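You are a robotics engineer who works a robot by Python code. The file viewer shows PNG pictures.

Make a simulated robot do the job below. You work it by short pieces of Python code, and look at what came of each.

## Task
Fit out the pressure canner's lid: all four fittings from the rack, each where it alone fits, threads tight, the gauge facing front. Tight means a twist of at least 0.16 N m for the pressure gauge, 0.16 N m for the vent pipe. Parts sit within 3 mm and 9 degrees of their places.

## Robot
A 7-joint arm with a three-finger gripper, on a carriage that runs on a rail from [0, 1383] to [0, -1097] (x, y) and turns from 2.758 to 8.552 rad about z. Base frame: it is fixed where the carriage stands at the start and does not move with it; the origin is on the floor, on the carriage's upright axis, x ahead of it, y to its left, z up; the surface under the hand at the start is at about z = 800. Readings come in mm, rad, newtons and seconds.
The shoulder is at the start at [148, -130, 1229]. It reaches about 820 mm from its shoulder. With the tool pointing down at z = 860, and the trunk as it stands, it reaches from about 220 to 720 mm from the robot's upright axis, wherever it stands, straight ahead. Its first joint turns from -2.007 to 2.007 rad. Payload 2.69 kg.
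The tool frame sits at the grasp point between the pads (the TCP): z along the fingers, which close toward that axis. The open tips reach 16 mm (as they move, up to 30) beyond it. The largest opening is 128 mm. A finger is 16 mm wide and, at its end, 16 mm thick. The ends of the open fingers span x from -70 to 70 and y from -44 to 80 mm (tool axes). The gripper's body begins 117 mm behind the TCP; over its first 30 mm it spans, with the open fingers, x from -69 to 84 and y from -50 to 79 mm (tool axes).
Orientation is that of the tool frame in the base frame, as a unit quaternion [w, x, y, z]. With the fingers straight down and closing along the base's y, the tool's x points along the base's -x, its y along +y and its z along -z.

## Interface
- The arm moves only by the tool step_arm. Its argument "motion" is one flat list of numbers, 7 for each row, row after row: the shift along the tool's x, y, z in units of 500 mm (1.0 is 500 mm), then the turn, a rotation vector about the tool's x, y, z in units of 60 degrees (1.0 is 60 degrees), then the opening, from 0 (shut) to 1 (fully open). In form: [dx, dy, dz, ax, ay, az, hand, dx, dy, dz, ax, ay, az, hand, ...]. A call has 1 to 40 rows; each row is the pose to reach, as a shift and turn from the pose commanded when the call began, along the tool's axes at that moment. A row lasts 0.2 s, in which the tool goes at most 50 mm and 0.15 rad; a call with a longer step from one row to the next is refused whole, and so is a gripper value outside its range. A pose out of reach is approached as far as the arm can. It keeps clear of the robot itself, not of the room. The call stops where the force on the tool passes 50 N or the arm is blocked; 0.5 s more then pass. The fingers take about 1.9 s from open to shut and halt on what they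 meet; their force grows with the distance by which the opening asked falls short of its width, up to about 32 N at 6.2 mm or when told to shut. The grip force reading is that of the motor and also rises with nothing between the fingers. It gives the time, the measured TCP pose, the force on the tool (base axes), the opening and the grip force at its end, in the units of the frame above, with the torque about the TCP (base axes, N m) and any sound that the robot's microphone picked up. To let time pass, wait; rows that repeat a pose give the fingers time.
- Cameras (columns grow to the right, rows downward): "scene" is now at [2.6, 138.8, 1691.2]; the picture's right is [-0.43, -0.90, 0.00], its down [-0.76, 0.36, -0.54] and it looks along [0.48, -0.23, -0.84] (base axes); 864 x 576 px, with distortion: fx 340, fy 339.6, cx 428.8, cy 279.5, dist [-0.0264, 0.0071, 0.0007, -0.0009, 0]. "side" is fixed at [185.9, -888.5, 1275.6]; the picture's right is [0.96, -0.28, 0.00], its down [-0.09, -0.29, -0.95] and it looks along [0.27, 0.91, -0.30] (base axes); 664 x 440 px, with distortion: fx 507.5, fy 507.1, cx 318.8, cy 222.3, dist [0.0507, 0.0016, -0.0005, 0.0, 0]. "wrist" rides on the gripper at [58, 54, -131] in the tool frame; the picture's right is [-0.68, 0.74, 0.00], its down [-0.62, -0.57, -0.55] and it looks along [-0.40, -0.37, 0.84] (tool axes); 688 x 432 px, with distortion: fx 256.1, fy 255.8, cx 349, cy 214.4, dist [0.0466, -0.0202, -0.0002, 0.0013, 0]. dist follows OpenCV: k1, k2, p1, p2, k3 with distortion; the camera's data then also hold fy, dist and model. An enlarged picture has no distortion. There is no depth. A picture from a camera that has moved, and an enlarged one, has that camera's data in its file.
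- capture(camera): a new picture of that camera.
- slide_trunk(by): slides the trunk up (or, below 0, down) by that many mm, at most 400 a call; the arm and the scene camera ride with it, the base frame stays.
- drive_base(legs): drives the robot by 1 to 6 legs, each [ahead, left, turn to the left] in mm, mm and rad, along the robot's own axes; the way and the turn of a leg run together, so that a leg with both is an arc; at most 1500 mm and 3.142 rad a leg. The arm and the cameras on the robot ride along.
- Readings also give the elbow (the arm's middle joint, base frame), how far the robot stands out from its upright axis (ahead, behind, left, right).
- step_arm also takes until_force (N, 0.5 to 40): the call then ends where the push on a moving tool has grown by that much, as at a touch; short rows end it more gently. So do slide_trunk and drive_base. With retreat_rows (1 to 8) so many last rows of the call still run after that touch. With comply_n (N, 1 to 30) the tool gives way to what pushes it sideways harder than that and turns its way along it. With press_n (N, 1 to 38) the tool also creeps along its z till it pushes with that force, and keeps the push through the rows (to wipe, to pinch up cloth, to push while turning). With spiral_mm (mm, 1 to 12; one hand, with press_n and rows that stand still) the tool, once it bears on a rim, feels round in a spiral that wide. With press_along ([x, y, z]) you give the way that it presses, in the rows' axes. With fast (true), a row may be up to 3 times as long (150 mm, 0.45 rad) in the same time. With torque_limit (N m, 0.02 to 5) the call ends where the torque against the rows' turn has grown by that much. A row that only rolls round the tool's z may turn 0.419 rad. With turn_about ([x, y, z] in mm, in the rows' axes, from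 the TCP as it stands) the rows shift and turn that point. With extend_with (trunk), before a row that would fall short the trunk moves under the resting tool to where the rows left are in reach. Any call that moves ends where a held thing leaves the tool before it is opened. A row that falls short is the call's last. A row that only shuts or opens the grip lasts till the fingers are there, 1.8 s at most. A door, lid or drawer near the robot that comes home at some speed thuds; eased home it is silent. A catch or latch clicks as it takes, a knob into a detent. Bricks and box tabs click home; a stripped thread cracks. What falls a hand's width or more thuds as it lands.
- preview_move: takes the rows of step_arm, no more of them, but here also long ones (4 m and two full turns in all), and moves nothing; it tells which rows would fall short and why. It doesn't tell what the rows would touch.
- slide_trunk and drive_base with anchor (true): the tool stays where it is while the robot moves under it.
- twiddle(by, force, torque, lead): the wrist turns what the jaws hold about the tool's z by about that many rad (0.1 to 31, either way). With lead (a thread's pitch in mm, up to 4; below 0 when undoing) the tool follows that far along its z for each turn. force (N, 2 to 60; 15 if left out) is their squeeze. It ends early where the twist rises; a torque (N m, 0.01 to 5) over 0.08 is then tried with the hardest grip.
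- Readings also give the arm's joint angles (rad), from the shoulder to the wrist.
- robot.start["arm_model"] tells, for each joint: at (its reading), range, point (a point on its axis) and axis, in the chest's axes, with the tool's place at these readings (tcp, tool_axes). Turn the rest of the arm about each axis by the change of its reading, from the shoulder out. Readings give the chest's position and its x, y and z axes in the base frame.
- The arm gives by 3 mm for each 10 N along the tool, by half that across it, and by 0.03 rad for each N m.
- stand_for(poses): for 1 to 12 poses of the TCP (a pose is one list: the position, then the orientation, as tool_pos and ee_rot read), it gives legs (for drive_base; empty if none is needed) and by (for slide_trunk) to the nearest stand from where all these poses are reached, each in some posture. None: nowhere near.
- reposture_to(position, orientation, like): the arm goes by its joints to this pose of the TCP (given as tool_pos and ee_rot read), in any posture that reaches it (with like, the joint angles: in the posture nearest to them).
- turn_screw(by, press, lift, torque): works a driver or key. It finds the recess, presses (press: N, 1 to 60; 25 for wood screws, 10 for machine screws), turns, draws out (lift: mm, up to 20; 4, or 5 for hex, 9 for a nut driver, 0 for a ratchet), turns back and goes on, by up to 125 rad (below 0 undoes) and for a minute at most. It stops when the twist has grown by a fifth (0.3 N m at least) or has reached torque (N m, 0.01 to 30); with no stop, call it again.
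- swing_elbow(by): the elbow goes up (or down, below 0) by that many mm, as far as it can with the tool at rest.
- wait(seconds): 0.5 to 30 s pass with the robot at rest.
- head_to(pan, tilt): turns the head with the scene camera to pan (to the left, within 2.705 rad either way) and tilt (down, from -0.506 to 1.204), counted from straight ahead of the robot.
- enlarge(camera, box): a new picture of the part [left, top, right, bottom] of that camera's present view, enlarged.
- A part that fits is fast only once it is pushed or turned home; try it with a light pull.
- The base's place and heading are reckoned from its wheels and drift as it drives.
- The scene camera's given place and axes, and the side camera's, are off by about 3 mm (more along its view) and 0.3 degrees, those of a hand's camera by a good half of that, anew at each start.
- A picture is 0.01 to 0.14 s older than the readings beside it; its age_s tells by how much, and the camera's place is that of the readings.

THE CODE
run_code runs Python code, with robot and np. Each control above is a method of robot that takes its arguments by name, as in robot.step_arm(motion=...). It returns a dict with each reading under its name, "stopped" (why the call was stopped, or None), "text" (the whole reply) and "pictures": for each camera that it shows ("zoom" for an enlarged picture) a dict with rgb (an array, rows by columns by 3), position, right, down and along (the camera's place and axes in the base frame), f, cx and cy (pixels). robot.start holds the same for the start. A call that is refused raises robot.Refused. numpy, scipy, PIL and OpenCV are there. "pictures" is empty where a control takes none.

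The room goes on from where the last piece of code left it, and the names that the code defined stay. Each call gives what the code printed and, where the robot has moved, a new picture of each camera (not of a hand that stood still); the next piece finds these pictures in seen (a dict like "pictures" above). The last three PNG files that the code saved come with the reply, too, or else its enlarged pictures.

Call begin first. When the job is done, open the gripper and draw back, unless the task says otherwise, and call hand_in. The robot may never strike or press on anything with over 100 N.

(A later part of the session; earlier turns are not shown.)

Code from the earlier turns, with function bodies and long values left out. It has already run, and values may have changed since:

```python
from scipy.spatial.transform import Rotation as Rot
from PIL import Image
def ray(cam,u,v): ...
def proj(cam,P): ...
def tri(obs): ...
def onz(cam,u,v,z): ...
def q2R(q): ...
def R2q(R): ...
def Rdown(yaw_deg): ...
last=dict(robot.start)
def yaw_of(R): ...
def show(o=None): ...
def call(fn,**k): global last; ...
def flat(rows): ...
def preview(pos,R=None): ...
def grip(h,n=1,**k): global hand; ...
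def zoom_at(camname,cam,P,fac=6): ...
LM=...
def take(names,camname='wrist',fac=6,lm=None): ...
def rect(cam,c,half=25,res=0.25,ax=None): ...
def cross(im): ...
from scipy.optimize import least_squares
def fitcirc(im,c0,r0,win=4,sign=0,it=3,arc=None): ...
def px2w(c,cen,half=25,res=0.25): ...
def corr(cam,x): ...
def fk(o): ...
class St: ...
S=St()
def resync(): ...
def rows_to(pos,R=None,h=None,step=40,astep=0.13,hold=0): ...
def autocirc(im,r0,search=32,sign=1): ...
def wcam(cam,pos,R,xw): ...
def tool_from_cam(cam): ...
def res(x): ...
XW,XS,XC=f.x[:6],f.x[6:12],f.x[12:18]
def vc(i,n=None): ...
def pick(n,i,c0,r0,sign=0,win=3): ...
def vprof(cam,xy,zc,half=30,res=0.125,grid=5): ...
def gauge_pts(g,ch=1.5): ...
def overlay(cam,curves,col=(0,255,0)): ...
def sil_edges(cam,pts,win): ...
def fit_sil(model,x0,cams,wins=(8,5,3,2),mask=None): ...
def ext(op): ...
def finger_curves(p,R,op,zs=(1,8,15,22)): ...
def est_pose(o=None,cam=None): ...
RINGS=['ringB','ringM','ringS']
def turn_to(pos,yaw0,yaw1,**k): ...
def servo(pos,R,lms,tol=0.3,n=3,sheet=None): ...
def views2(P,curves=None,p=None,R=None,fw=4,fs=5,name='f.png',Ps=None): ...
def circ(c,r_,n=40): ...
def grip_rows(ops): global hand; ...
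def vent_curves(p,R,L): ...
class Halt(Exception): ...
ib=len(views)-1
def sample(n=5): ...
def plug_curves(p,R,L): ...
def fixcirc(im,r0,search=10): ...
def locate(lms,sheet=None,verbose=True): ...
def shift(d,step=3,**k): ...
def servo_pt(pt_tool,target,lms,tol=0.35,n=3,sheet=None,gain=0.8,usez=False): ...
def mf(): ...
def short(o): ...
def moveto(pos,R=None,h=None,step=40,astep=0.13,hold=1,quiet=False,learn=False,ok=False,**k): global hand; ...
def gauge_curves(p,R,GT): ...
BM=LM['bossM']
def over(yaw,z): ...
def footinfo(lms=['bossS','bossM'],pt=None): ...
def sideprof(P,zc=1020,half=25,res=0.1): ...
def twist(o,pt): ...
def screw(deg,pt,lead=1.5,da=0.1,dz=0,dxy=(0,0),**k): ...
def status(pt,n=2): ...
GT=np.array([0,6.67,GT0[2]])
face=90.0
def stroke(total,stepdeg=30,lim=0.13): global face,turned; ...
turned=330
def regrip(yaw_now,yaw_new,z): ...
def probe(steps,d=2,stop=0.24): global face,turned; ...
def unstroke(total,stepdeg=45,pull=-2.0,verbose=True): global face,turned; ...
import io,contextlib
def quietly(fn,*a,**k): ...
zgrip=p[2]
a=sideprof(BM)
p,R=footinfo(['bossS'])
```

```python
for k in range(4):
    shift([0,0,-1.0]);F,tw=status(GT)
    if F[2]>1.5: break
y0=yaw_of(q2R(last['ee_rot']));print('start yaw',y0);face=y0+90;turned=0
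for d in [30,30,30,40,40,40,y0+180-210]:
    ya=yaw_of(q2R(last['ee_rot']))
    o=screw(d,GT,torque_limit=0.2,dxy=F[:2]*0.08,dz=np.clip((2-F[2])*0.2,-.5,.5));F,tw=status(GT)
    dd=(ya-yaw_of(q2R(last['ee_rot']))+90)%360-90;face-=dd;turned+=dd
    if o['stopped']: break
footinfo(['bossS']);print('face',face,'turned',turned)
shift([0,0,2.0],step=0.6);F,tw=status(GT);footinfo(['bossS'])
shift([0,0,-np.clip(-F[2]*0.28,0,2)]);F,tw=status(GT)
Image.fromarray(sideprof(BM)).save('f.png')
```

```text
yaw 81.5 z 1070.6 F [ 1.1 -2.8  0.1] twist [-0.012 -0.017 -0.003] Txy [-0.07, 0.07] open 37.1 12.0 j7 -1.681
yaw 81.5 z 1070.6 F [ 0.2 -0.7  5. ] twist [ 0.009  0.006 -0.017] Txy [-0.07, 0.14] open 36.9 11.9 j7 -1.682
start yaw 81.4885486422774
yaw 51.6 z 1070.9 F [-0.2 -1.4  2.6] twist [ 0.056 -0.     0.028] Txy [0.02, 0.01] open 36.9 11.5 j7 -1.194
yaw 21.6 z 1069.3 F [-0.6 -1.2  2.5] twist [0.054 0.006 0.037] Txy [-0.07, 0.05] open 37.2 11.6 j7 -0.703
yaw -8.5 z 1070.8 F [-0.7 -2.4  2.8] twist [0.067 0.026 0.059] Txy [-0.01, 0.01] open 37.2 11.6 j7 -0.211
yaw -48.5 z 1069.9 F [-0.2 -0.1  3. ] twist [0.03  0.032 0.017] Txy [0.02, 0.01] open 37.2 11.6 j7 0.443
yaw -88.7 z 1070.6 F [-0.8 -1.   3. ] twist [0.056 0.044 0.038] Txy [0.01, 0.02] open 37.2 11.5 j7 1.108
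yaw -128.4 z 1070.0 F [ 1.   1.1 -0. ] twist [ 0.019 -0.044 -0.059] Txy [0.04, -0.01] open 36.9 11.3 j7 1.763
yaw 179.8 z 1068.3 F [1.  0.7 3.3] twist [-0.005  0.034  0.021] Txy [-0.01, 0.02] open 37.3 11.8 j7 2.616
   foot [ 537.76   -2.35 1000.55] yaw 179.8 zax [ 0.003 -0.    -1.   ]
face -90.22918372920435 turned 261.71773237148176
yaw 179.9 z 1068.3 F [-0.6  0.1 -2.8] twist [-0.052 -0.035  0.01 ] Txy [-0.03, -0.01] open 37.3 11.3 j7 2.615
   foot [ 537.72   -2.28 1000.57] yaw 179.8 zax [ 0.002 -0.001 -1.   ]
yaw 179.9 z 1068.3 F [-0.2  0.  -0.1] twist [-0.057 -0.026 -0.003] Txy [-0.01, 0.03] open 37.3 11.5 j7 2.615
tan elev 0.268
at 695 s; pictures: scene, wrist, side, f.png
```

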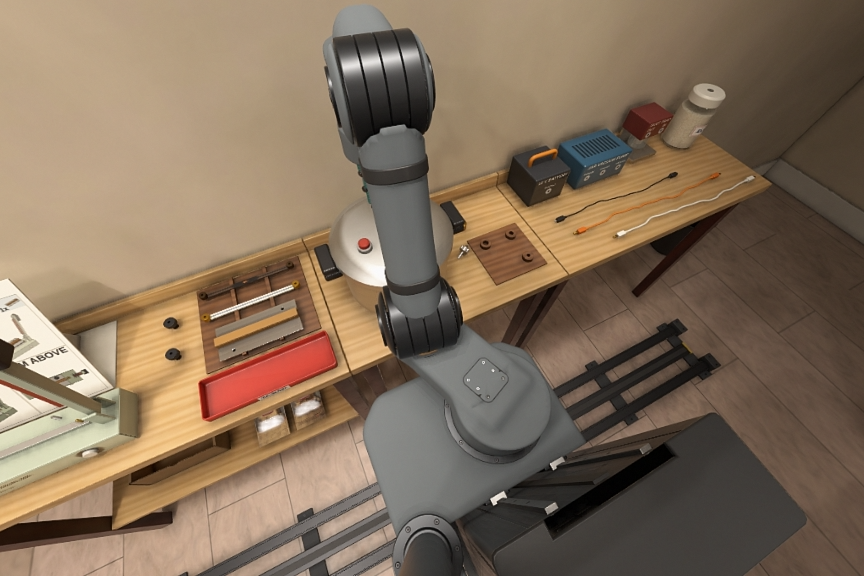

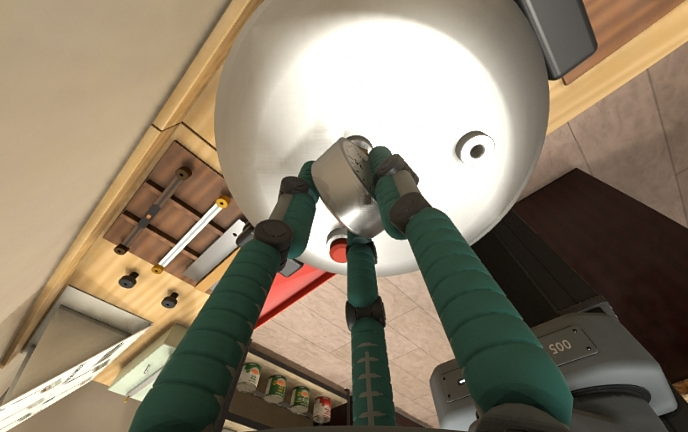

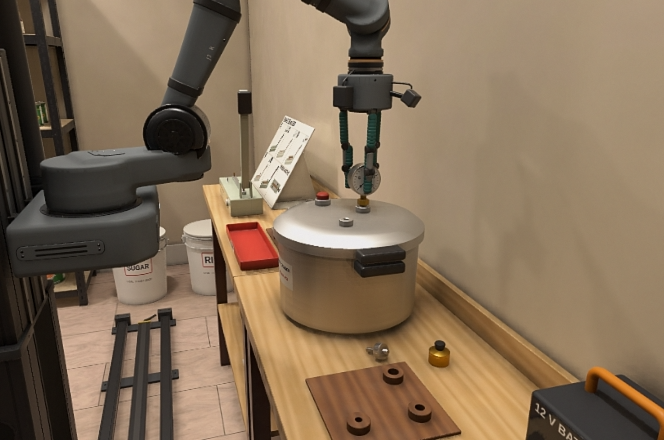

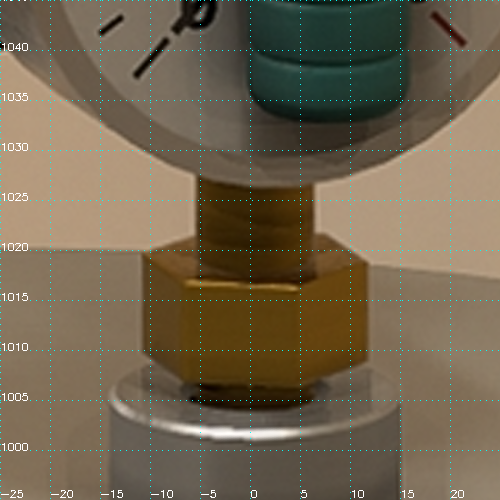

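```python
for k in range(4):
    quietly(regrip,-180,0,1069-0.75*k)
    ok,L=quietly(stroke,180,30 if k<3 else 20);print('face',round(face%360,1),'turned',round(turned,1),ok)
    if not ok: print('\n'.join(L));break
Image.fromarray(sideprof(BM,1012,20,0.07)).save('f.png')
```

```text
t 710.2 pos [536.9, -9.1, 1069.7] yaw -0.2 zax [ 0.002  0.004 -1.   ] F [-0.4, -1.0, 0.4] T [-0.04, 0.02, 0.03] open 37.3 gf 11.8 J [0.079, -0.087, 0.22, 1.822, -0.36, 1.293, -0.353] stop None
yaw 179.9 z 1067.0 F [2.1 0.1 3.2] twist [0.048 0.055 0.035] Txy [0.03, -0.02] open 37.3 11.5 j7 2.611
face 89.9 turned 441.6 True
t 742.4 pos [538.8, -9.2, 1068.5] yaw 0.0 zax [ 0.     0.004 -1.   ] F [2.6, -0.7, -0.8] T [-0.02, -0.07, -0.02] open 37.2 gf 11.8 J [0.066, -0.066, 0.222, 1.82, -0.358, 1.295, -0.363] stop None
yaw 179.8 z 1067.9 F [ 0.8 -0.1  3. ] twist [ 0.047  0.045 -0.003] Txy [-0.03, -0.01] open 37.2 11.3 j7 2.597
face 269.7 turned 621.8 True
t 771.9 pos [538.5, -9.0, 1068.7] yaw 0.2 zax [ 0.  0. -1.] F [0.4, 0.1, 0.5] T [-0.01, -0.02, -0.01] open 37.2 gf 11.7 J [0.052, -0.049, 0.223, 1.822, -0.361, 1.29, -0.363] stop None
yaw -179.7 z 1066.3 F [-0.3 -2.   2.5] twist [ 0.051 -0.007 -0.033] Txy [0.0, 0.0] open 37.2 11.4 j7 2.588
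face 89.8 turned 801.7 True
t 802.2 pos [537.3, -9.9, 1066.2] yaw -0.0 zax [ 0.004  0.004 -1.   ] F [0.1, -1.0, -0.1] T [0.07, 0.02, 0.01] open 36.9 gf 11.0 J [0.045, -0.035, 0.22, 1.834, -0.351, 1.276, -0.368] stop None
yaw 180.0 z 1066.4 F [ 3.6 -0.8  0.3] twist [-0.     0.054  0.025] Txy [-0.03, -0.06] open 37.2 10.8 j7 2.595
face 269.8 turned 981.7 True
tan elev 0.276
at 822 s; pictures: scene, wrist, side, f.png
```

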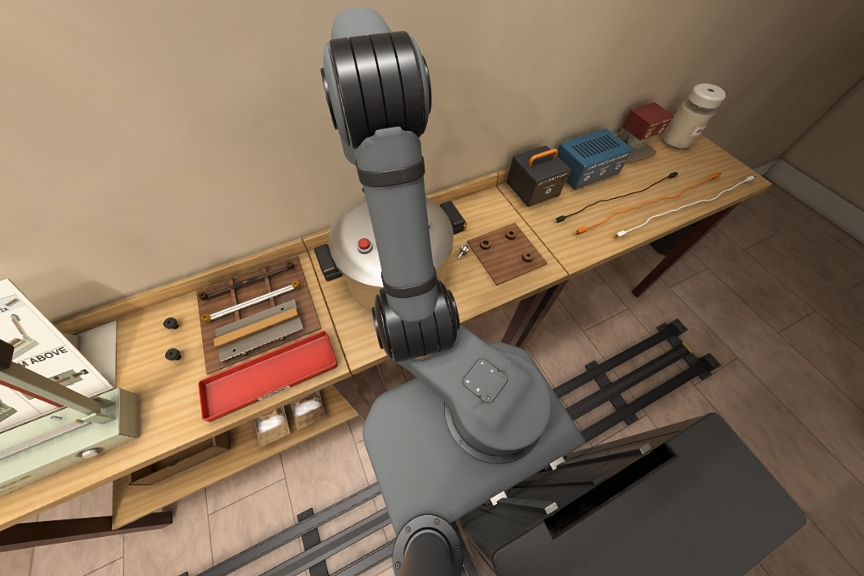

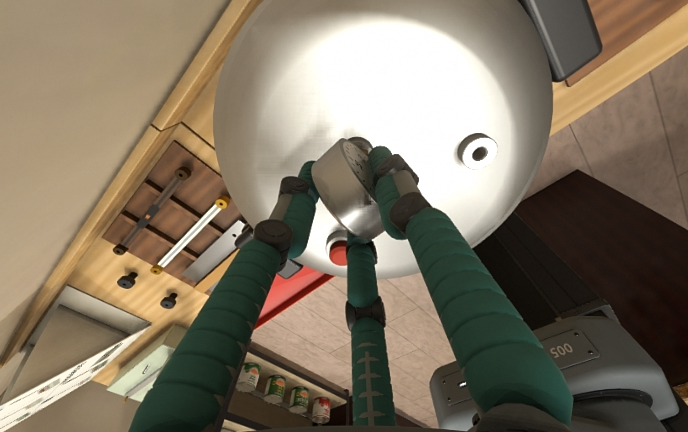

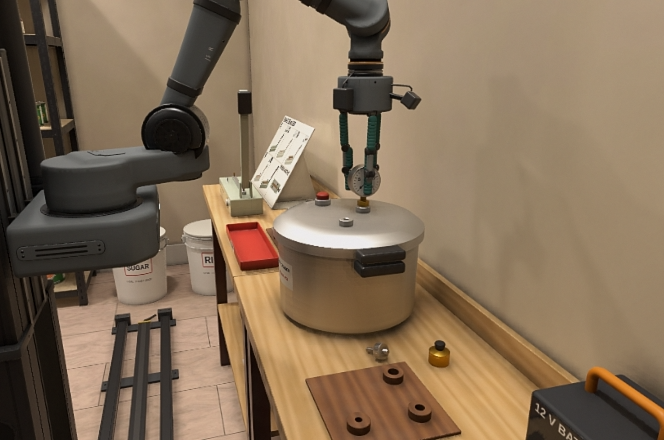

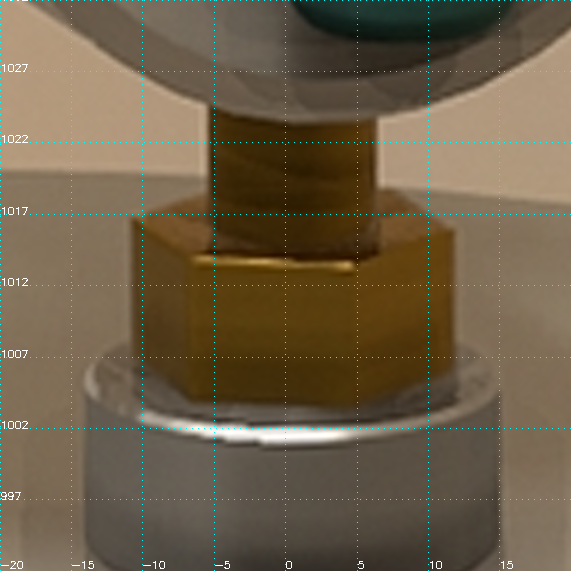

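```python
quietly(regrip,-180,0,1066)
face=270+yaw_of(q2R(last['ee_rot']))
ok=stroke(78,stepdeg=8);print('face',face,'turned',turned)
n=int(round((face-180)/2))
probe(n,2,0.23)
```

```text
t 835.0 pos [537.9, -9.3, 1065.6] yaw -0.2 zax [ 0.002 -0.    -1.   ] F [-1.0, 0.7, -0.5] T [0.0, 0.0, 0.05] open 37.0 gf 11.6 J [0.035, -0.023, 0.225, 1.829, -0.356, 1.279, -0.365] stop None
yaw -0.2 z 1065.6 F [0.1 0.4 0.1] twist [0.043 0.001] Txy [0.01, 0.0] open 37.0 11.7 j7 -0.365
yaw -8.1 z 1065.6 F [-0.4  0.1  0.2] twist [ 0.059 -0.017  0.023] Txy [0.0, 0.02] open 37.0 11.4 j7 -0.236
yaw -15.9 z 1065.2 F [-1.2  0.1  0. ] twist [ 0.056 -0.009 -0.022] Txy [-0.02, 0.03] open 37.0 10.9 j7 -0.108
yaw -24.1 z 1065.6 F [0.  0.5 2.7] twist [-0.008  0.02   0.038] Txy [0.02, 0.1] open 37.0 12.0 j7 0.028
yaw -32.0 z 1065.6 F [-0.1  0.2 -0.2] twist [ 0.016 -0.013  0.018] Txy [0.01, 0.02] open 37.0 11.2 j7 0.157
yaw -40.1 z 1065.3 F [-0.1  0.2  0.2] twist [ 0.042  0.003 -0.019] Txy [-0.04, 0.01] open 37.0 11.3 j7 0.29
yaw -48.3 z 1065.5 F [ 2.2 -0.5  0.2] twist [ 0.053  0.001 -0.017] Txy [-0.03, -0.02] open 37.0 11.5 j7 0.422
yaw -56.1 z 1065.2 F [-0.  -0.1  0.1] twist [0.067 0.026 0.02 ] Txy [0.0, -0.01] open 37.0 11.4 j7 0.553
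yaw -63.9 z 1065.9 F [0.3 0.6 2.6] twist [0.019 0.037 0.018] Txy [0.03, 0.03] open 37.0 11.8 j7 0.681
yaw -72.0 z 1066.8 F [-0.3  1.3 -0.1] twist [ 0.062 -0.003  0.   ] Txy [0.01, 0.0] open 37.0 11.5 j7 0.815
yaw -78.2 z 1064.4 F [-0.1  0.6  2.8] twist [0.125 0.149 0.137] Txy [-0.01, 0.0] open 37.0 11.6 j7 0.915
rise; face 191.7677982981699
face 191.7677982981699 turned 1059.7199501550253
yaw -78.2 z 1064.4 F [-0.1  0.3  2.7] twist [0.137 0.146] Txy [0.04, 0.03] open 37.0 11.9 j7 0.915
yaw -80.0 z 1064.4 F [0.1 0.5 0. ] twist [0.146 0.087 0.117 0.136 0.134] Txy [-0.02, 0.01] open 37.0 11.4 j7 0.944
     face 190.0 twist 0.124
yaw -82.0 z 1064.4 F [-0.1  0.5  0.1] twist [0.147 0.105 0.154 0.16  0.146] Txy [-0.02, -0.02] open 37.0 10.9 j7 0.979
     face 188.0 twist 0.142
yaw -83.9 z 1065.3 F [-0.1  0.4  0.1] twist [0.166 0.174 0.15  0.124 0.176] Txy [-0.01, -0.03] open 37.0 11.3 j7 1.011
     face 186.1 twist 0.158
yaw -85.9 z 1065.3 F [-0.   0.5  0. ] twist [0.233 0.202 0.202 0.189 0.209] Txy [0.02, -0.02] open 37.0 11.1 j7 1.042
     face 184.1 twist 0.207
yaw -87.9 z 1065.3 F [0.1 0.3 2.4] twist [0.21  0.221 0.253 0.207 0.195] Txy [0.05, -0.02] open 37.0 11.3 j7 1.075
     face 182.1 twist 0.217
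yaw -89.7 z 1064.1 F [ 2.5 -0.7  0.4] twist [0.262 0.233 0.234 0.227 0.207] Txy [0.02, -0.06] open 37.0 11.8 j7 1.107
     face 180.3 twist 0.233
at 869 s; pictures: scene, wrist, side, 1466_zoom.png
```

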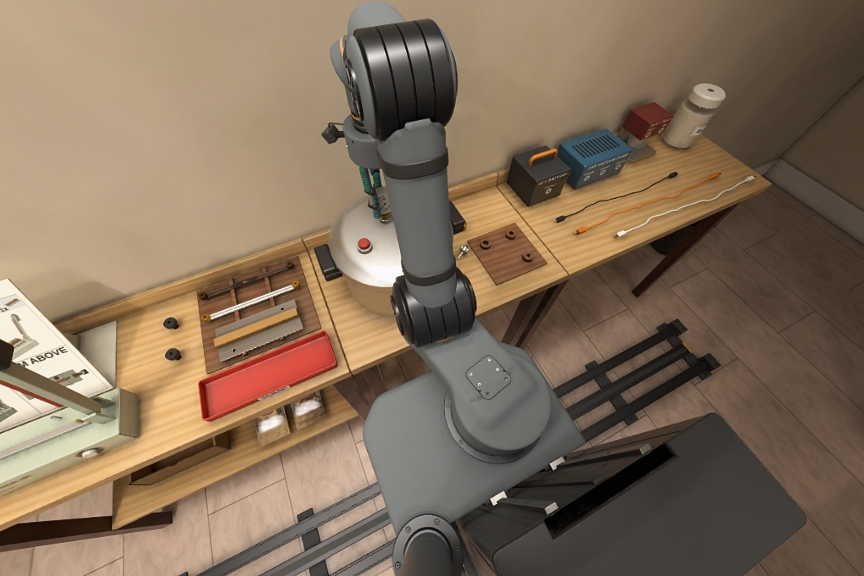

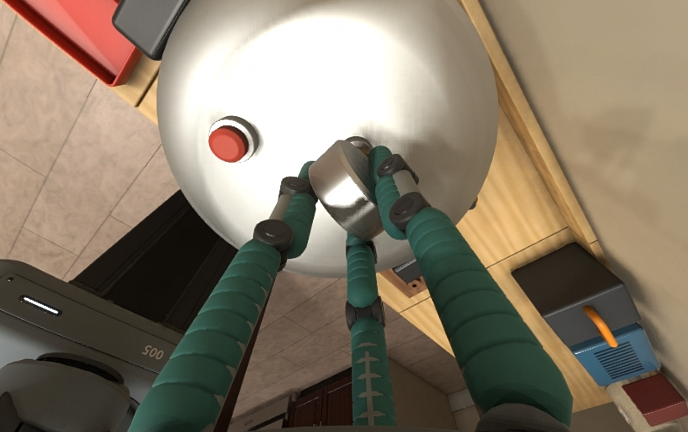

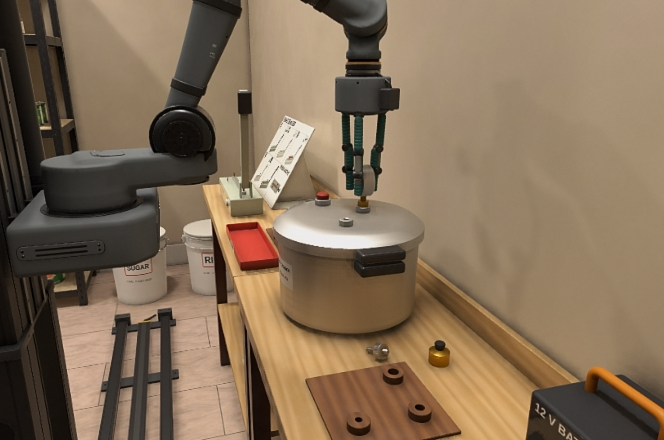

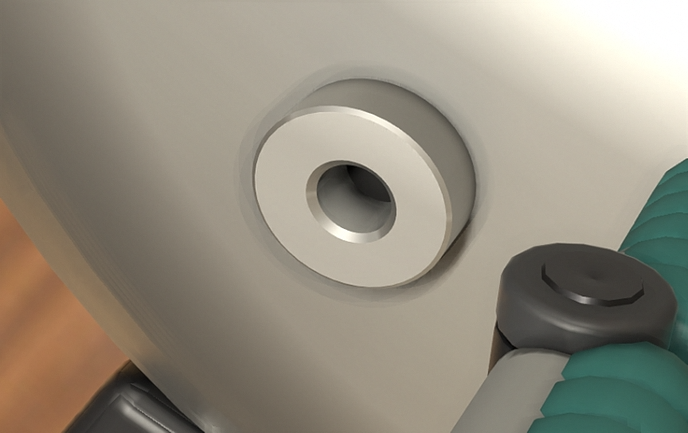

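```python
probe(1,2,0.3)
grip_rows([39,42,50,70,80,80]);resync()
moveto(S.p+[0,0,70],None,step=12,quiet=True);call('wait',seconds=0.6)
p,R,cam=locate(['bossS'])
Gm=np.array([BM[0],BM[1],1056,180,30,24.])
cw=wcam(zoom_at('wrist',cam,Gm[:3],3.5),p,R,XW)
sc=robot.capture(camera='side')['pictures']['side'];cs=corr(zoom_at('side',sc,Gm[:3]-[0,0,10],6),XS)
Gf,q=fit_sil(lambda g:np.vstack(gauge_pts(np.r_[g,29.91,23.94])),Gm[:4],[cw,cs]);print(Gf.round(2),q)
Image.fromarray(np.hstack([overlay(c,gauge_pts(np.r_[Gf,30,24]))[:432] for c in (cw,cs)])).save('f.png')
```

```text
yaw -89.7 z 1064.1 F [ 2.3 -0.6  0.2] twist [0.207 0.233] Txy [0.01, -0.02] open 37.0 11.9 j7 1.107
yaw -91.8 z 1064.1 F [-1.1 -2.  -0. ] twist [0.263 0.273 0.26  0.241 0.24 ] Txy [0.02, 0.04] open 37.0 11.3 j7 1.141
     face 178.2 twist 0.255
t 873.8 pos [531.1, -1.9, 1065.8] yaw -92.4 zax [ 0.003 -0.    -1.   ] F [0.6, 0.1, 0.2] T [0.01, 0.02, 0.01] open 80.0 gf 0.2 J [-0.211, 0.321, 0.216, 1.843, -0.353, 1.269, 1.148] stop None
locate [('bossS', np.float64(0.99))] pos [ 531.48   -1.99 1135.96] yaw -92.42 zax [ 0.0039 -0.0006 -1.    ] corr [-0.  -0.5  0.2 -0.7  0.1  0.2] res 0.2
[ 537.63   -2.33 1056.16  178.93] 0.8394160583941606
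at 876 s; pictures: scene, wrist, side, f.png
```

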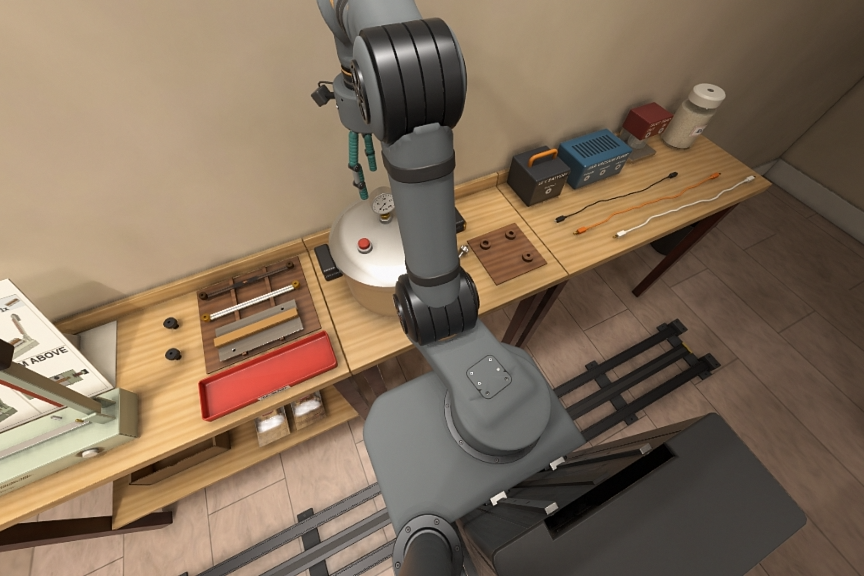

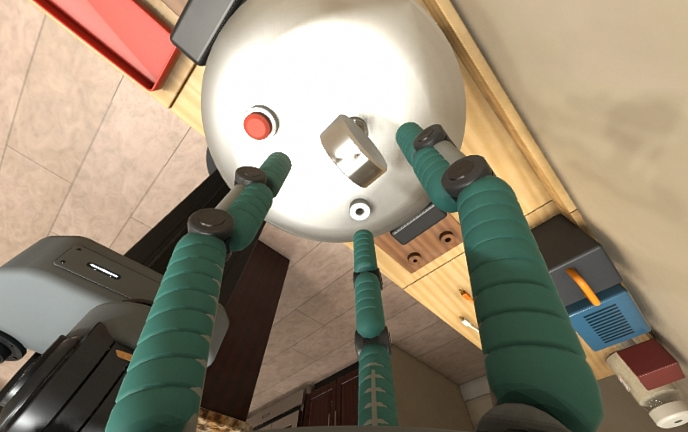

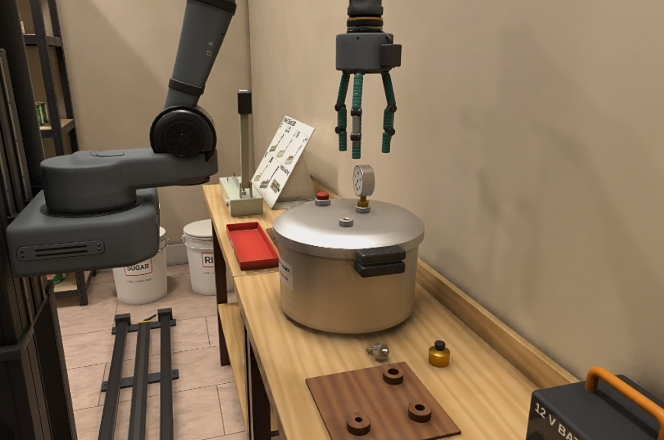

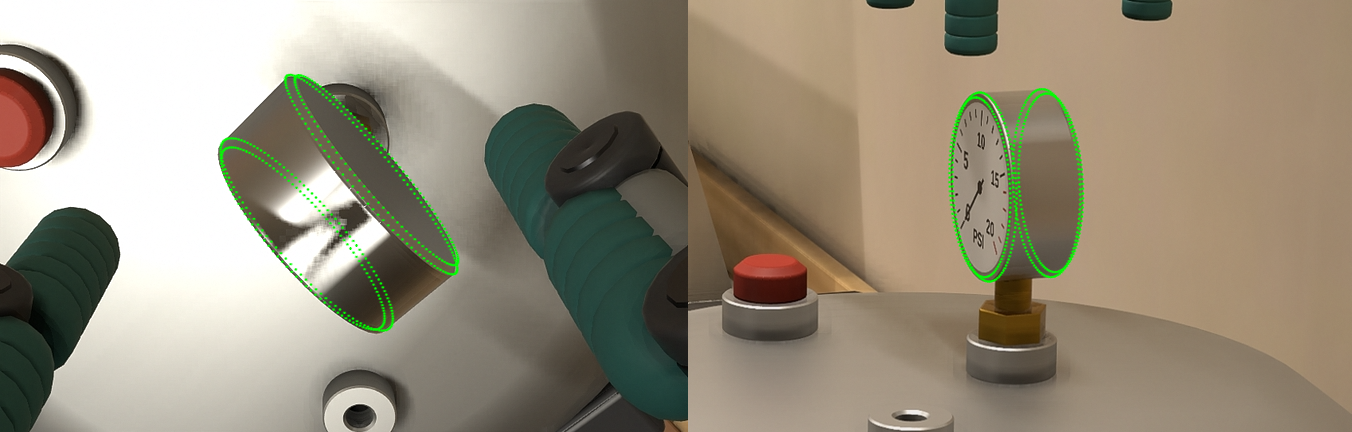

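```python
def unit(v): v=np.array(v,float);return v/np.linalg.norm(v)
def cyl(c,a,r_,s0,s1,n=48):
    a=unit(a);u=unit(np.cross(a,[0.1,0.2,1]));v=np.cross(a,u);th=np.linspace(0,2*np.pi,n,endpoint=False)
    return [np.array(c)+a*s+r_*(np.cos(th)[:,None]*u+np.sin(th)[:,None]*v) for s in (s0,s1)]
def adir(az,el): az,el=np.radians([az,el]);return np.array([np.cos(el)*np.cos(az),np.cos(el)*np.sin(az),np.sin(el)])
def vent_parts(x):
    a=adir(x[3],x[4]);return [cyl(x[:3],a,13.1,-5.7,5.7),cyl(x[:3],a,3.6,-31.7,-14,20),cyl(x[:3],a,4.1,8,14.3,20)]
def fit_vent(x0,cams,wins=(7,4,3,2)):
    x=np.array(x0,float)
    for win in wins:
        E=[[sil_edges(c,np.vstack(pp),win) for pp in vent_parts(x)] for c in cams]
        def rs(x):
            P=[np.vstack(pp) for pp in vent_parts(x)];out=[]
            for c,Ec in zip(cams,E):
                for w_,pts,(X,N) in zip((1,.7,.5),P,Ec):
                    uv=proj(c,pts);out+=list(w_*((uv@N.T).max(0)-(X*N).sum(1)))
            return np.array(out)
        ff=least_squares(rs,x,loss='cauchy',f_scale=0.6);x=ff.x
    return x
def grip_spheres(op):
    L=[];e=ext(op);rho=op/2+8
    for a in np.radians([90,210,330]):
        u=np.array([np.cos(a),np.sin(a),0]);t=np.array([-u[1],u[0],0]);Z=np.array([0,0,1.])
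        for th in np.linspace(0,2*np.pi,12,endpoint=False): L.append((*(u*(rho+8*np.cos(th))+t*8*np.sin(th)+Z*e),0))
        for z in np.arange(8,80,6): L.append((*(u*rho+Z*(e-z)),8.2))
        for z in (38,78):
            for s in (-6,6): L.append((*(u*(rho+8)+t*s+Z*(e-z)),9))
        for f_ in np.linspace(0,1,8): L.append((*((u*(rho+8)+Z*(e-78))*(1-f_)+(u*39-Z*117)*f_),10))
    for th in np.linspace(0,2*np.pi,24,endpoint=False):
        for z in (-117,-150,-182): L.append((50*np.cos(th),50*np.sin(th),z,1))
        for z in (-220,-260,-300): L.append((45*np.cos(th),45*np.sin(th),z,1))
    L.append((68,63,-140,26))
    for x_ in (-16,16):
        for z in (-127,-163): L.append((x_,66,z,2))
    return np.array(L)
def sd_box(P,lo,hi):
    q=np.maximum(np.array(lo)-P,P-np.array(hi));return np.linalg.norm(np.maximum(q,0),axis=1)+np.minimum(q.max(1),0)
def sd_cyl(P,c,r_,z0,z1):
    q=np.c_[np.hypot(P[:,0]-c[0],P[:,1]-c[1])-r_,np.maximum(z0-P[:,2],P[:,2]-z1)];return np.linalg.norm(np.maximum(q,0),axis=1)+np.minimum(q.max(1),0)
ENV={'table':lambda P:sd_box(P,[320,-1200,700],[700,900,800]),'plate':lambda P:sd_box(P,[358,-400,790],[526,-234,806]),
 'pot':lambda P:sd_cyl(P,[508,-2.2],139,800,960),'lid':lambda P:sd_cyl(P,[508,-2.2],147,958,994),'handle':lambda P:sd_box(P,[468,-180,937],[548,-140,977]),
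 'weight':lambda P:sd_cyl(P,[583.4,-242.1],17,800,835),'gauge':lambda P:sd_box(P,[525,-33,1000],[551,29,1087]),'battery':lambda P:sd_box(P,[535,-600,800],[690,-465,930]),'wall':lambda P:sd_box(P,[655,-2000,0],[900,2000,2000])}
for n in RINGS: ENV[n]=lambda P,n=n:sd_cyl(P,LM[n],15.7,800,818.1)
def clear(p,R,op):
    Sg=grip_spheres(op);P=np.array(p)+R.apply(Sg[:,:3])
    d={k:round(float((f_(P)-Sg[:,3]).min()),1) for k,f_ in ENV.items()}
    return sorted(d.items(),key=lambda t:t[1])[:5]
moveto([500,-250,1140],Rdown(-20),quiet=True)
VL=np.array([495.7,-207.1,813.6,-61.9,19.2]);cams=[]
for pos,yaw in [([480,-290,960],28),([470,-290,930],120)]:
    print(clear(pos,Rdown(yaw),80))
    moveto([pos[0],pos[1],max(S.p[2]-100,pos[2])],Rdown(yaw),quiet=True);moveto(pos,Rdown(yaw),quiet=True,learn=True);call('wait',seconds=0.6)
    p,R,cam=locate(RINGS);cams.append(wcam(zoom_at('wrist',cam,VL[:3],6),p,R,XW))
cams.append(vc(ib,'vent'))
VL=fit_vent(VL,cams);print(VL.round(2))
Image.fromarray(np.hstack([overlay(c,sum(vent_parts(VL),[]))[:432] for c in cams])).save('f.png')
```

```text
[('handle', 49.4), ('lid', 84.6), ('pot', 93.1), ('wall', 109.0), ('weight', 109.2)]
locate [('ringB', np.float64(0.99)), ('ringM', np.float64(0.63)), ('ringS', np.float64(0.98))] pos [ 481.61 -289.43  960.51] yaw 28.12 zax [-0.0031  0.0009 -1.    ] corr [ 0.2 -0.2  0.1 -0.4 -0.3  0.2] res 0.5
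[('handle', 44.1), ('lid', 77.9), ('ringB', 84.9), ('pot', 86.0), ('ringM', 88.5)]
locate [('ringB', np.float64(0.97)), ('ringM', np.float64(0.98)), ('ringS', np.float64(0.97))] pos [ 470.84 -290.77  929.26] yaw 120.04 zax [-0.0042  0.0019 -1.    ] corr [-0.1 -0.1 -0.2 -0.  -0.   0.2] res 0.4
[ 495.27 -206.45  813.7   -63.14   20.18]
at 886 s; pictures: scene, wrist, side
```

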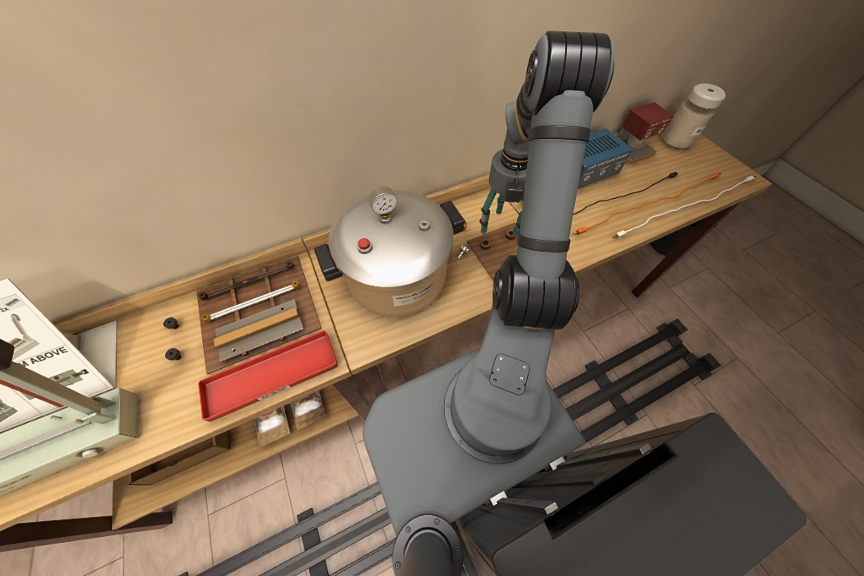

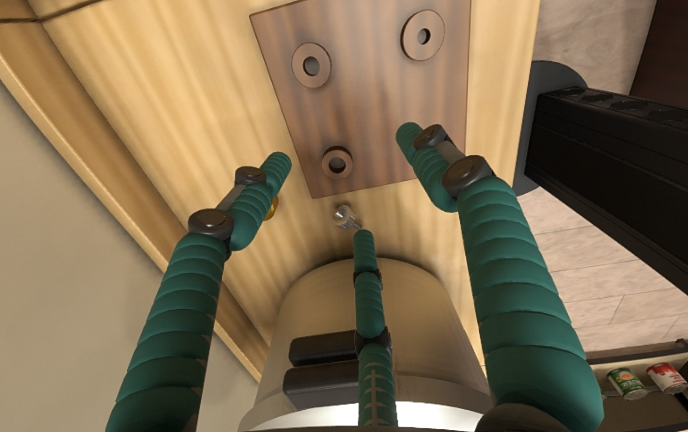

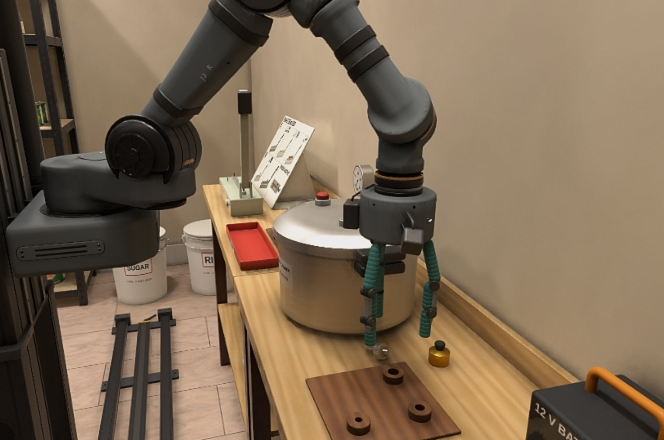

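```python
ims=[overlay(c,sum(vent_parts(VL),[]))[:432] for c in cams]
Image.fromarray(np.hstack(ims[:2])).save('f.png');Image.fromarray(ims[2]).save('g.png')
OPK=2*((13.25+8)/np.cos(np.radians(30))-8);RHO=OPK/2+8;print(OPK)
def pinch_R(f1_az,lean):
    # finger 1 toward azimuth f1_az; lean>0: body leans away from finger 1 (finger 1 on the upper side)
    u=adir(f1_az,0);l=np.radians(lean)
    z=u*np.sin(l)+np.array([0,0,-np.cos(l)]);y=u*np.cos(l)+np.array([0,0,np.sin(l)])
    return Rot.from_matrix(np.array([np.cross(y,z),y,z]).T)
def pinch_pt(d): return np.array([0,-RHO/2,ext(OPK)-d])
for lean in [15,20,25,30]:
    R_=pinch_R(VL[3]+180,lean);p_=VL[:3]-R_.apply(pinch_pt(7))
    print(lean,p_.round(1),clear(p_,R_,OPK),clear(p_,R_,OPK+13))
R_=pinch_R(VL[3]+180,25);p_=VL[:3]-R_.apply(pinch_pt(7))
print(preview(p_,R_))
```

```text
33.074772881118186
15 [ 492.6 -201.2  839. ] [('handle', -1.4), ('table', 4.9), ('plate', 11.5), ('lid', 15.9), ('pot', 23.7)] [('handle', -1.5), ('table', 3.8), ('plate', 6.4), ('lid', 15.9), ('pot', 18.5)]
20 [ 493.6 -203.2  839.4] [('handle', 2.3), ('table', 4.4), ('plate', 11.4), ('ringB', 21.8), ('pot', 26.8)] [('handle', 2.3), ('table', 3.1), ('plate', 6.2), ('ringB', 17.9), ('pot', 21.7)]
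25 [ 494.6 -205.2  839.6] [('table', 4.0), ('plate', 11.4), ('handle', 11.7), ('ringB', 19.0), ('pot', 27.9)] [('table', 2.4), ('plate', 6.1), ('handle', 11.7), ('ringB', 15.0), ('pot', 23.1)]
30 [ 495.6 -207.2  839.7] [('table', 3.6), ('plate', 11.3), ('ringB', 16.3), ('handle', 24.2), ('pot', 28.9)] [('table', 1.8), ('plate', 6.0), ('ringB', 12.1), ('handle', 23.3), ('pot', 24.3)]
every row is in reach
at 886 s; pictures: scene, wrist, side, f.png, g.png
```

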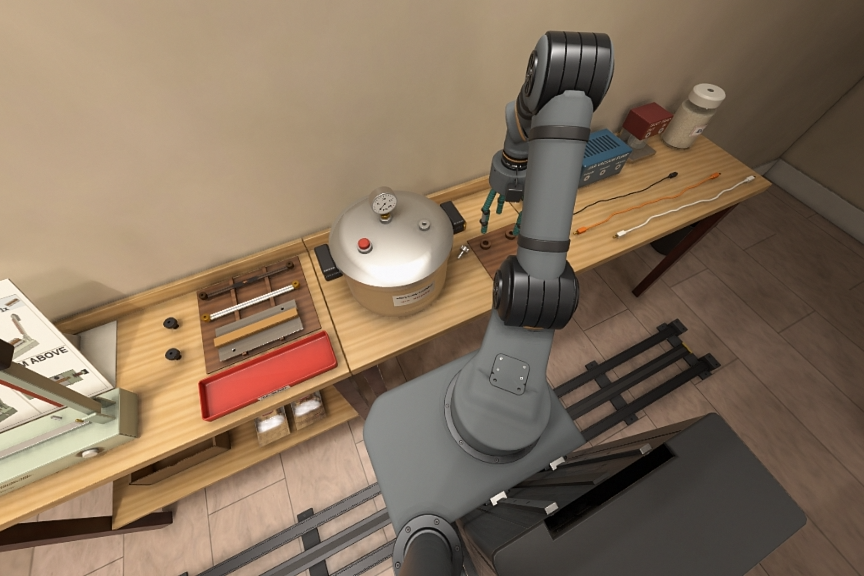

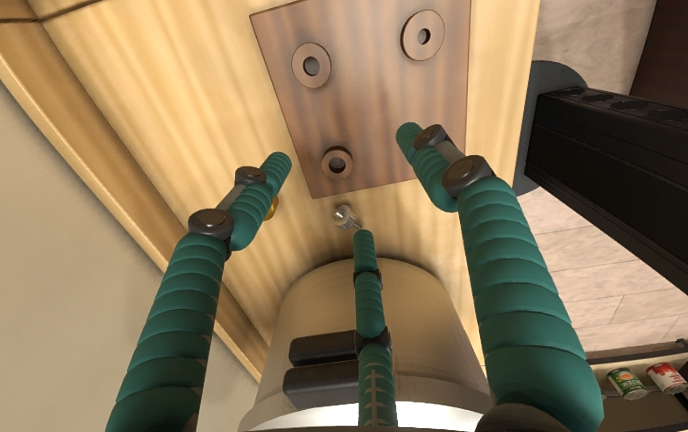

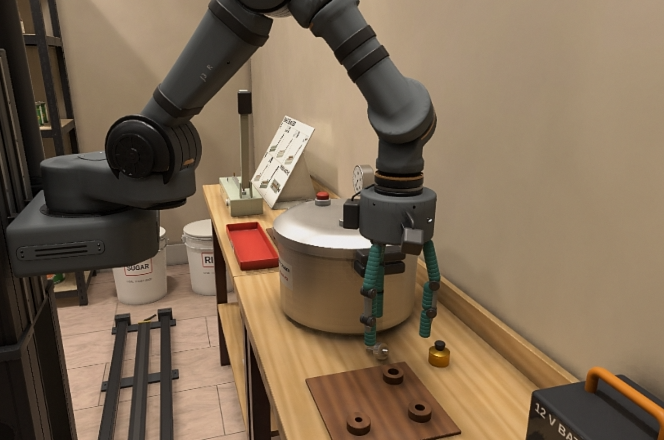

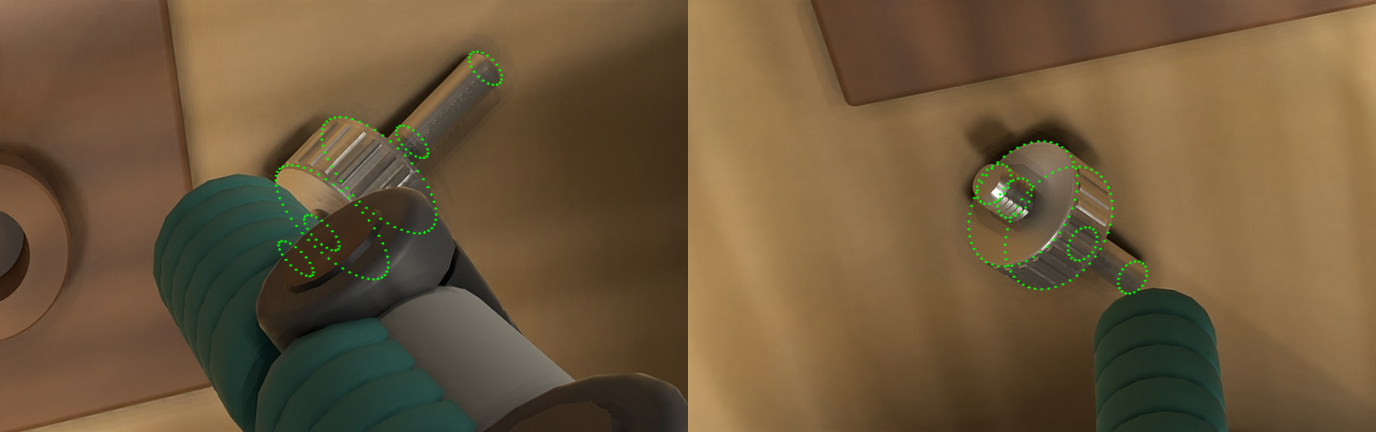

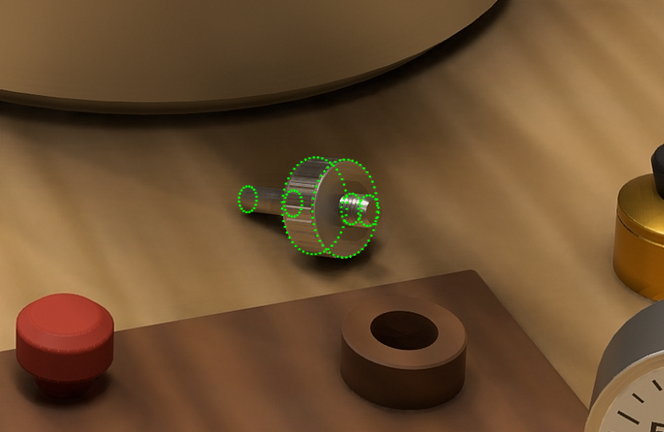

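```python
def path_clear(p1,R1,op,n=12):
    best=(1e9,None)
    rv=(S.R.inv()*R1).as_rotvec()
    for f_ in np.linspace(0,1,n):
        c=clear(S.p+(np.array(p1)-S.p)*f_,S.R*Rot.from_rotvec(rv*f_),op)[0]
        if c[1]<best[0]: best=(c[1],c[0],round(f_,2))
    return best
def safe_move(p1,R1,op=None,minc=8,**k):
    c=path_clear(p1,R1,op if op is not None else last['opening']);print('path clearance',c)
    assert c[0]>=minc,c
    return moveto(p1,R1,h=None if op is None else op/128,**k)
RP=pinch_R(VL[3]+180,27);PT=pinch_pt(6.5);PP=VL[:3]-RP.apply(PT)
safe_move([470,-300,930],Rdown(27),45,quiet=True)
safe_move(PP+RP.apply([0,0,-60]),RP,45,quiet=True,learn=True)
safe_move(PP+RP.apply([0,0,-22]),RP,45,step=8,learn=True)
p,R,cam=servo_pt(PT+[0,0,22],VL[:3],RINGS,tol=0.6,n=2,usez=True,sheet='h.png')
cw,cs=views2(VL[:3],sum(vent_parts(VL),[]),p,R,fw=4,fs=4)
```

```text
path clearance (61.9, 'handle', np.float64(0.0))
path clearance (18.8, 'handle', np.float64(1.0))
path clearance (16.3, 'plate', np.float64(1.0))
t 892.2 pos [499.4, -214.4, 858.6] yaw 26.8 zax [-0.205  0.407 -0.89 ] F [-0.3, 0.0, -0.2] T [0.01, 0.0, -0.01] open 45.1 gf 0.0 J [0.62, -0.049, 1.037, 1.422, -0.106, 1.311, -1.574] stop None
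locate [('ringB', np.float64(0.72)), ('ringM', np.float64(0.98))] pos [ 499.54 -214.98  859.18] yaw 26.79 zax [-0.2048  0.4058 -0.8907] corr [ 0.2 -0.8 -0.3  0.3 -0.1 -0.1] res 0.6
  point err [ 0.1  -0.14  0.52]
at 893 s; pictures: scene, wrist, side, h.png, f.png
```

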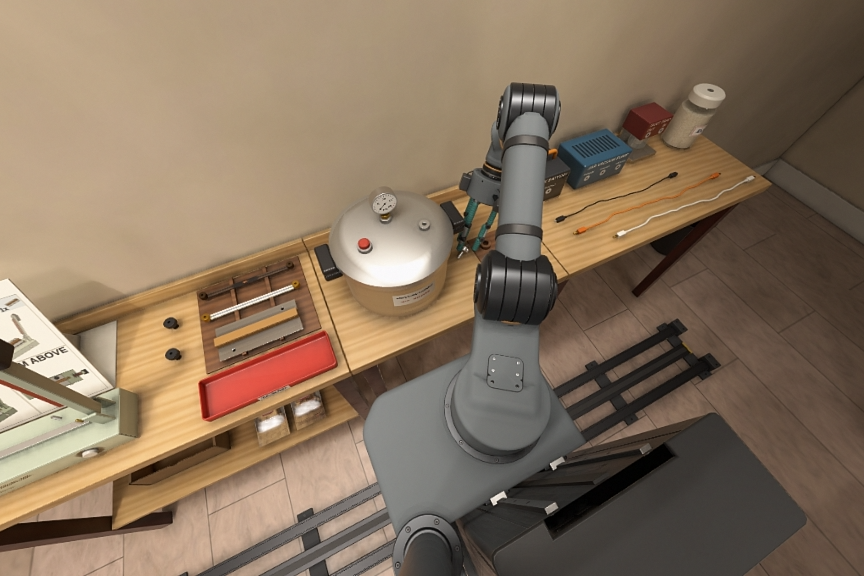

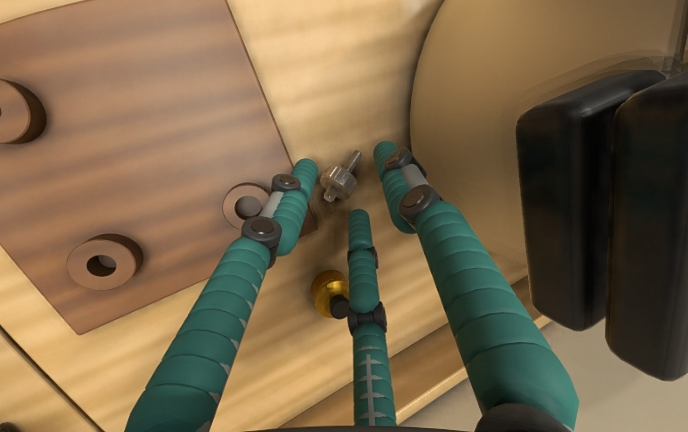

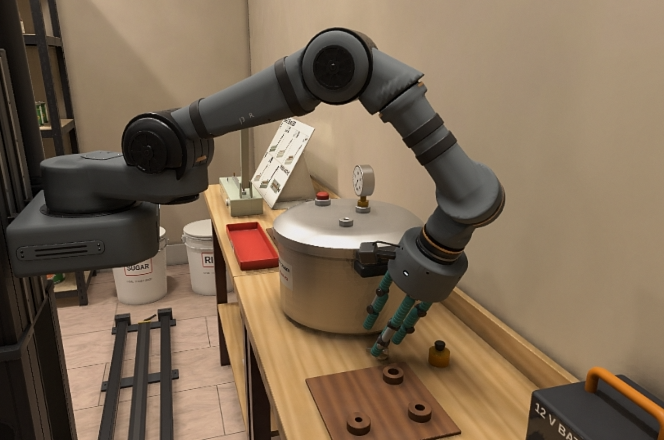

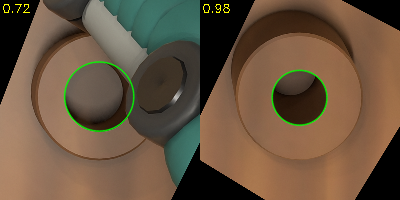

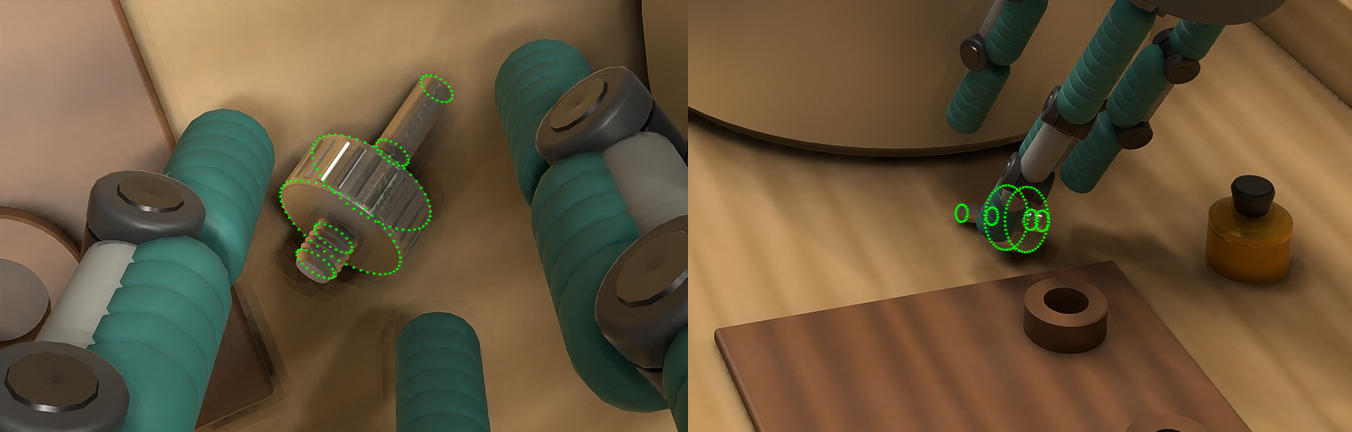

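```python
def vent_in_tool(VLx,p,R): return R.inv().apply(VLx[:3]-p),R.inv().apply(adir(VLx[3],VLx[4]))
def vent_from_tool(c,a,p,R):
    a=R.apply(a);return np.r_[p+R.apply(c),np.degrees(np.arctan2(a[1],a[0])),np.degrees(np.arcsin(np.clip(a[2],-1,1)))]
shift(RP.apply([0,0,22])+[0,0,0.5],step=3,until_force=3)
p,R,cam=servo_pt(PT,VL[:3],RINGS,tol=0.7,n=2,usez=True)
cT,aT=vent_in_tool(VL,p,R);print(cT,PT,aT)
grip_rows([41,38,36,34.5,33,31.5,30.3,30.3,30.3]);mf()
shift([0,0,10],step=2);mf()
ims=[]
for k in range(2):
    call('wait',seconds=0.6 if k==0 else 4);p,R,cam=locate(RINGS)
    x=vent_from_tool(cT,aT,p,R)
    views2(x[:3],sum(vent_parts(x),[]),p,R,fw=5,fs=6,name='f.png');ims.append(np.array(Image.open('f.png')))
Image.fromarray(np.vstack(ims)).save('g.png');show()
```

```text
locate [('ringB', np.float64(0.6)), ('ringM', np.float64(0.99))] pos [ 495.92 -206.55  840.12] yaw 26.78 zax [-0.2045  0.4052 -0.8911] corr [ 0.3 -0.2  0.3 -0.3 -0.  -0.1] res 0.3
  point err [-0.79  0.38 -0.02]
locate [('ringB', np.float64(0.57)), ('ringM', np.float64(0.99))] pos [ 494.95 -206.1   840.52] yaw 26.76 zax [-0.2049  0.406  -0.8906] corr [-0.1 -0.3  0.6 -0.6  0.  -1.1] res 0.7
  point err [ 0.2  -0.09 -0.42]
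[ -0.13425031 -12.6115055   23.67746837] [  0.         -12.26869322  23.3865306 ] [-0.00166587 -0.67897398 -0.73416044]
t 898.7 pos [495.0, -206.1, 840.4] yaw 26.8 zax [-0.204  0.405 -0.891] F [-0.6, -0.4, -0.2] T [0.01, 0.01, 0.02] open 31.2 gf 3.2 J [0.611, -0.045, 1.063, 1.466, -0.063, 1.225, -1.56] stop None
    ['mean force: [0.2, -0.23, -0.43]'] T [0.0, 0.01, -0.01] pos [495.0, -206.1, 840.4] open 31.2 3.7
    ['mean force: [-0.34, -0.13, -0.58]'] T [-0.01, -0.02, -0.03] pos [494.4, -206.6, 850.0] open 31.2 3.3
locate [('ringB', np.float64(0.94)), ('ringM', np.float64(0.99))] pos [ 494.17 -206.68  849.88] yaw 26.80 zax [-0.2043  0.4069 -0.8903] corr [ 0.1 -0.3 -0.5  0.6 -0.1  0.3] res 0.5
locate [('ringB', np.float64(0.95)), ('ringM', np.float64(0.99))] pos [ 494.14 -206.64  850.04] yaw 26.79 zax [-0.2043  0.4068 -0.8904] corr [ 0.  -0.3 -0.3  0.4 -0.   0.2] res 0.4
t 906.0 pos [494.4, -206.6, 850.0] yaw 26.8 zax [-0.204  0.405 -0.891] F [0.0, -0.4, -1.0] T [-0.01, 0.0, -0.04] open 31.2 gf 3.2 J [0.613, -0.047, 1.037, 1.478, -0.072, 1.243, -1.562] stop None
at 906 s; pictures: scene, wrist, side, f.png, g.png
```

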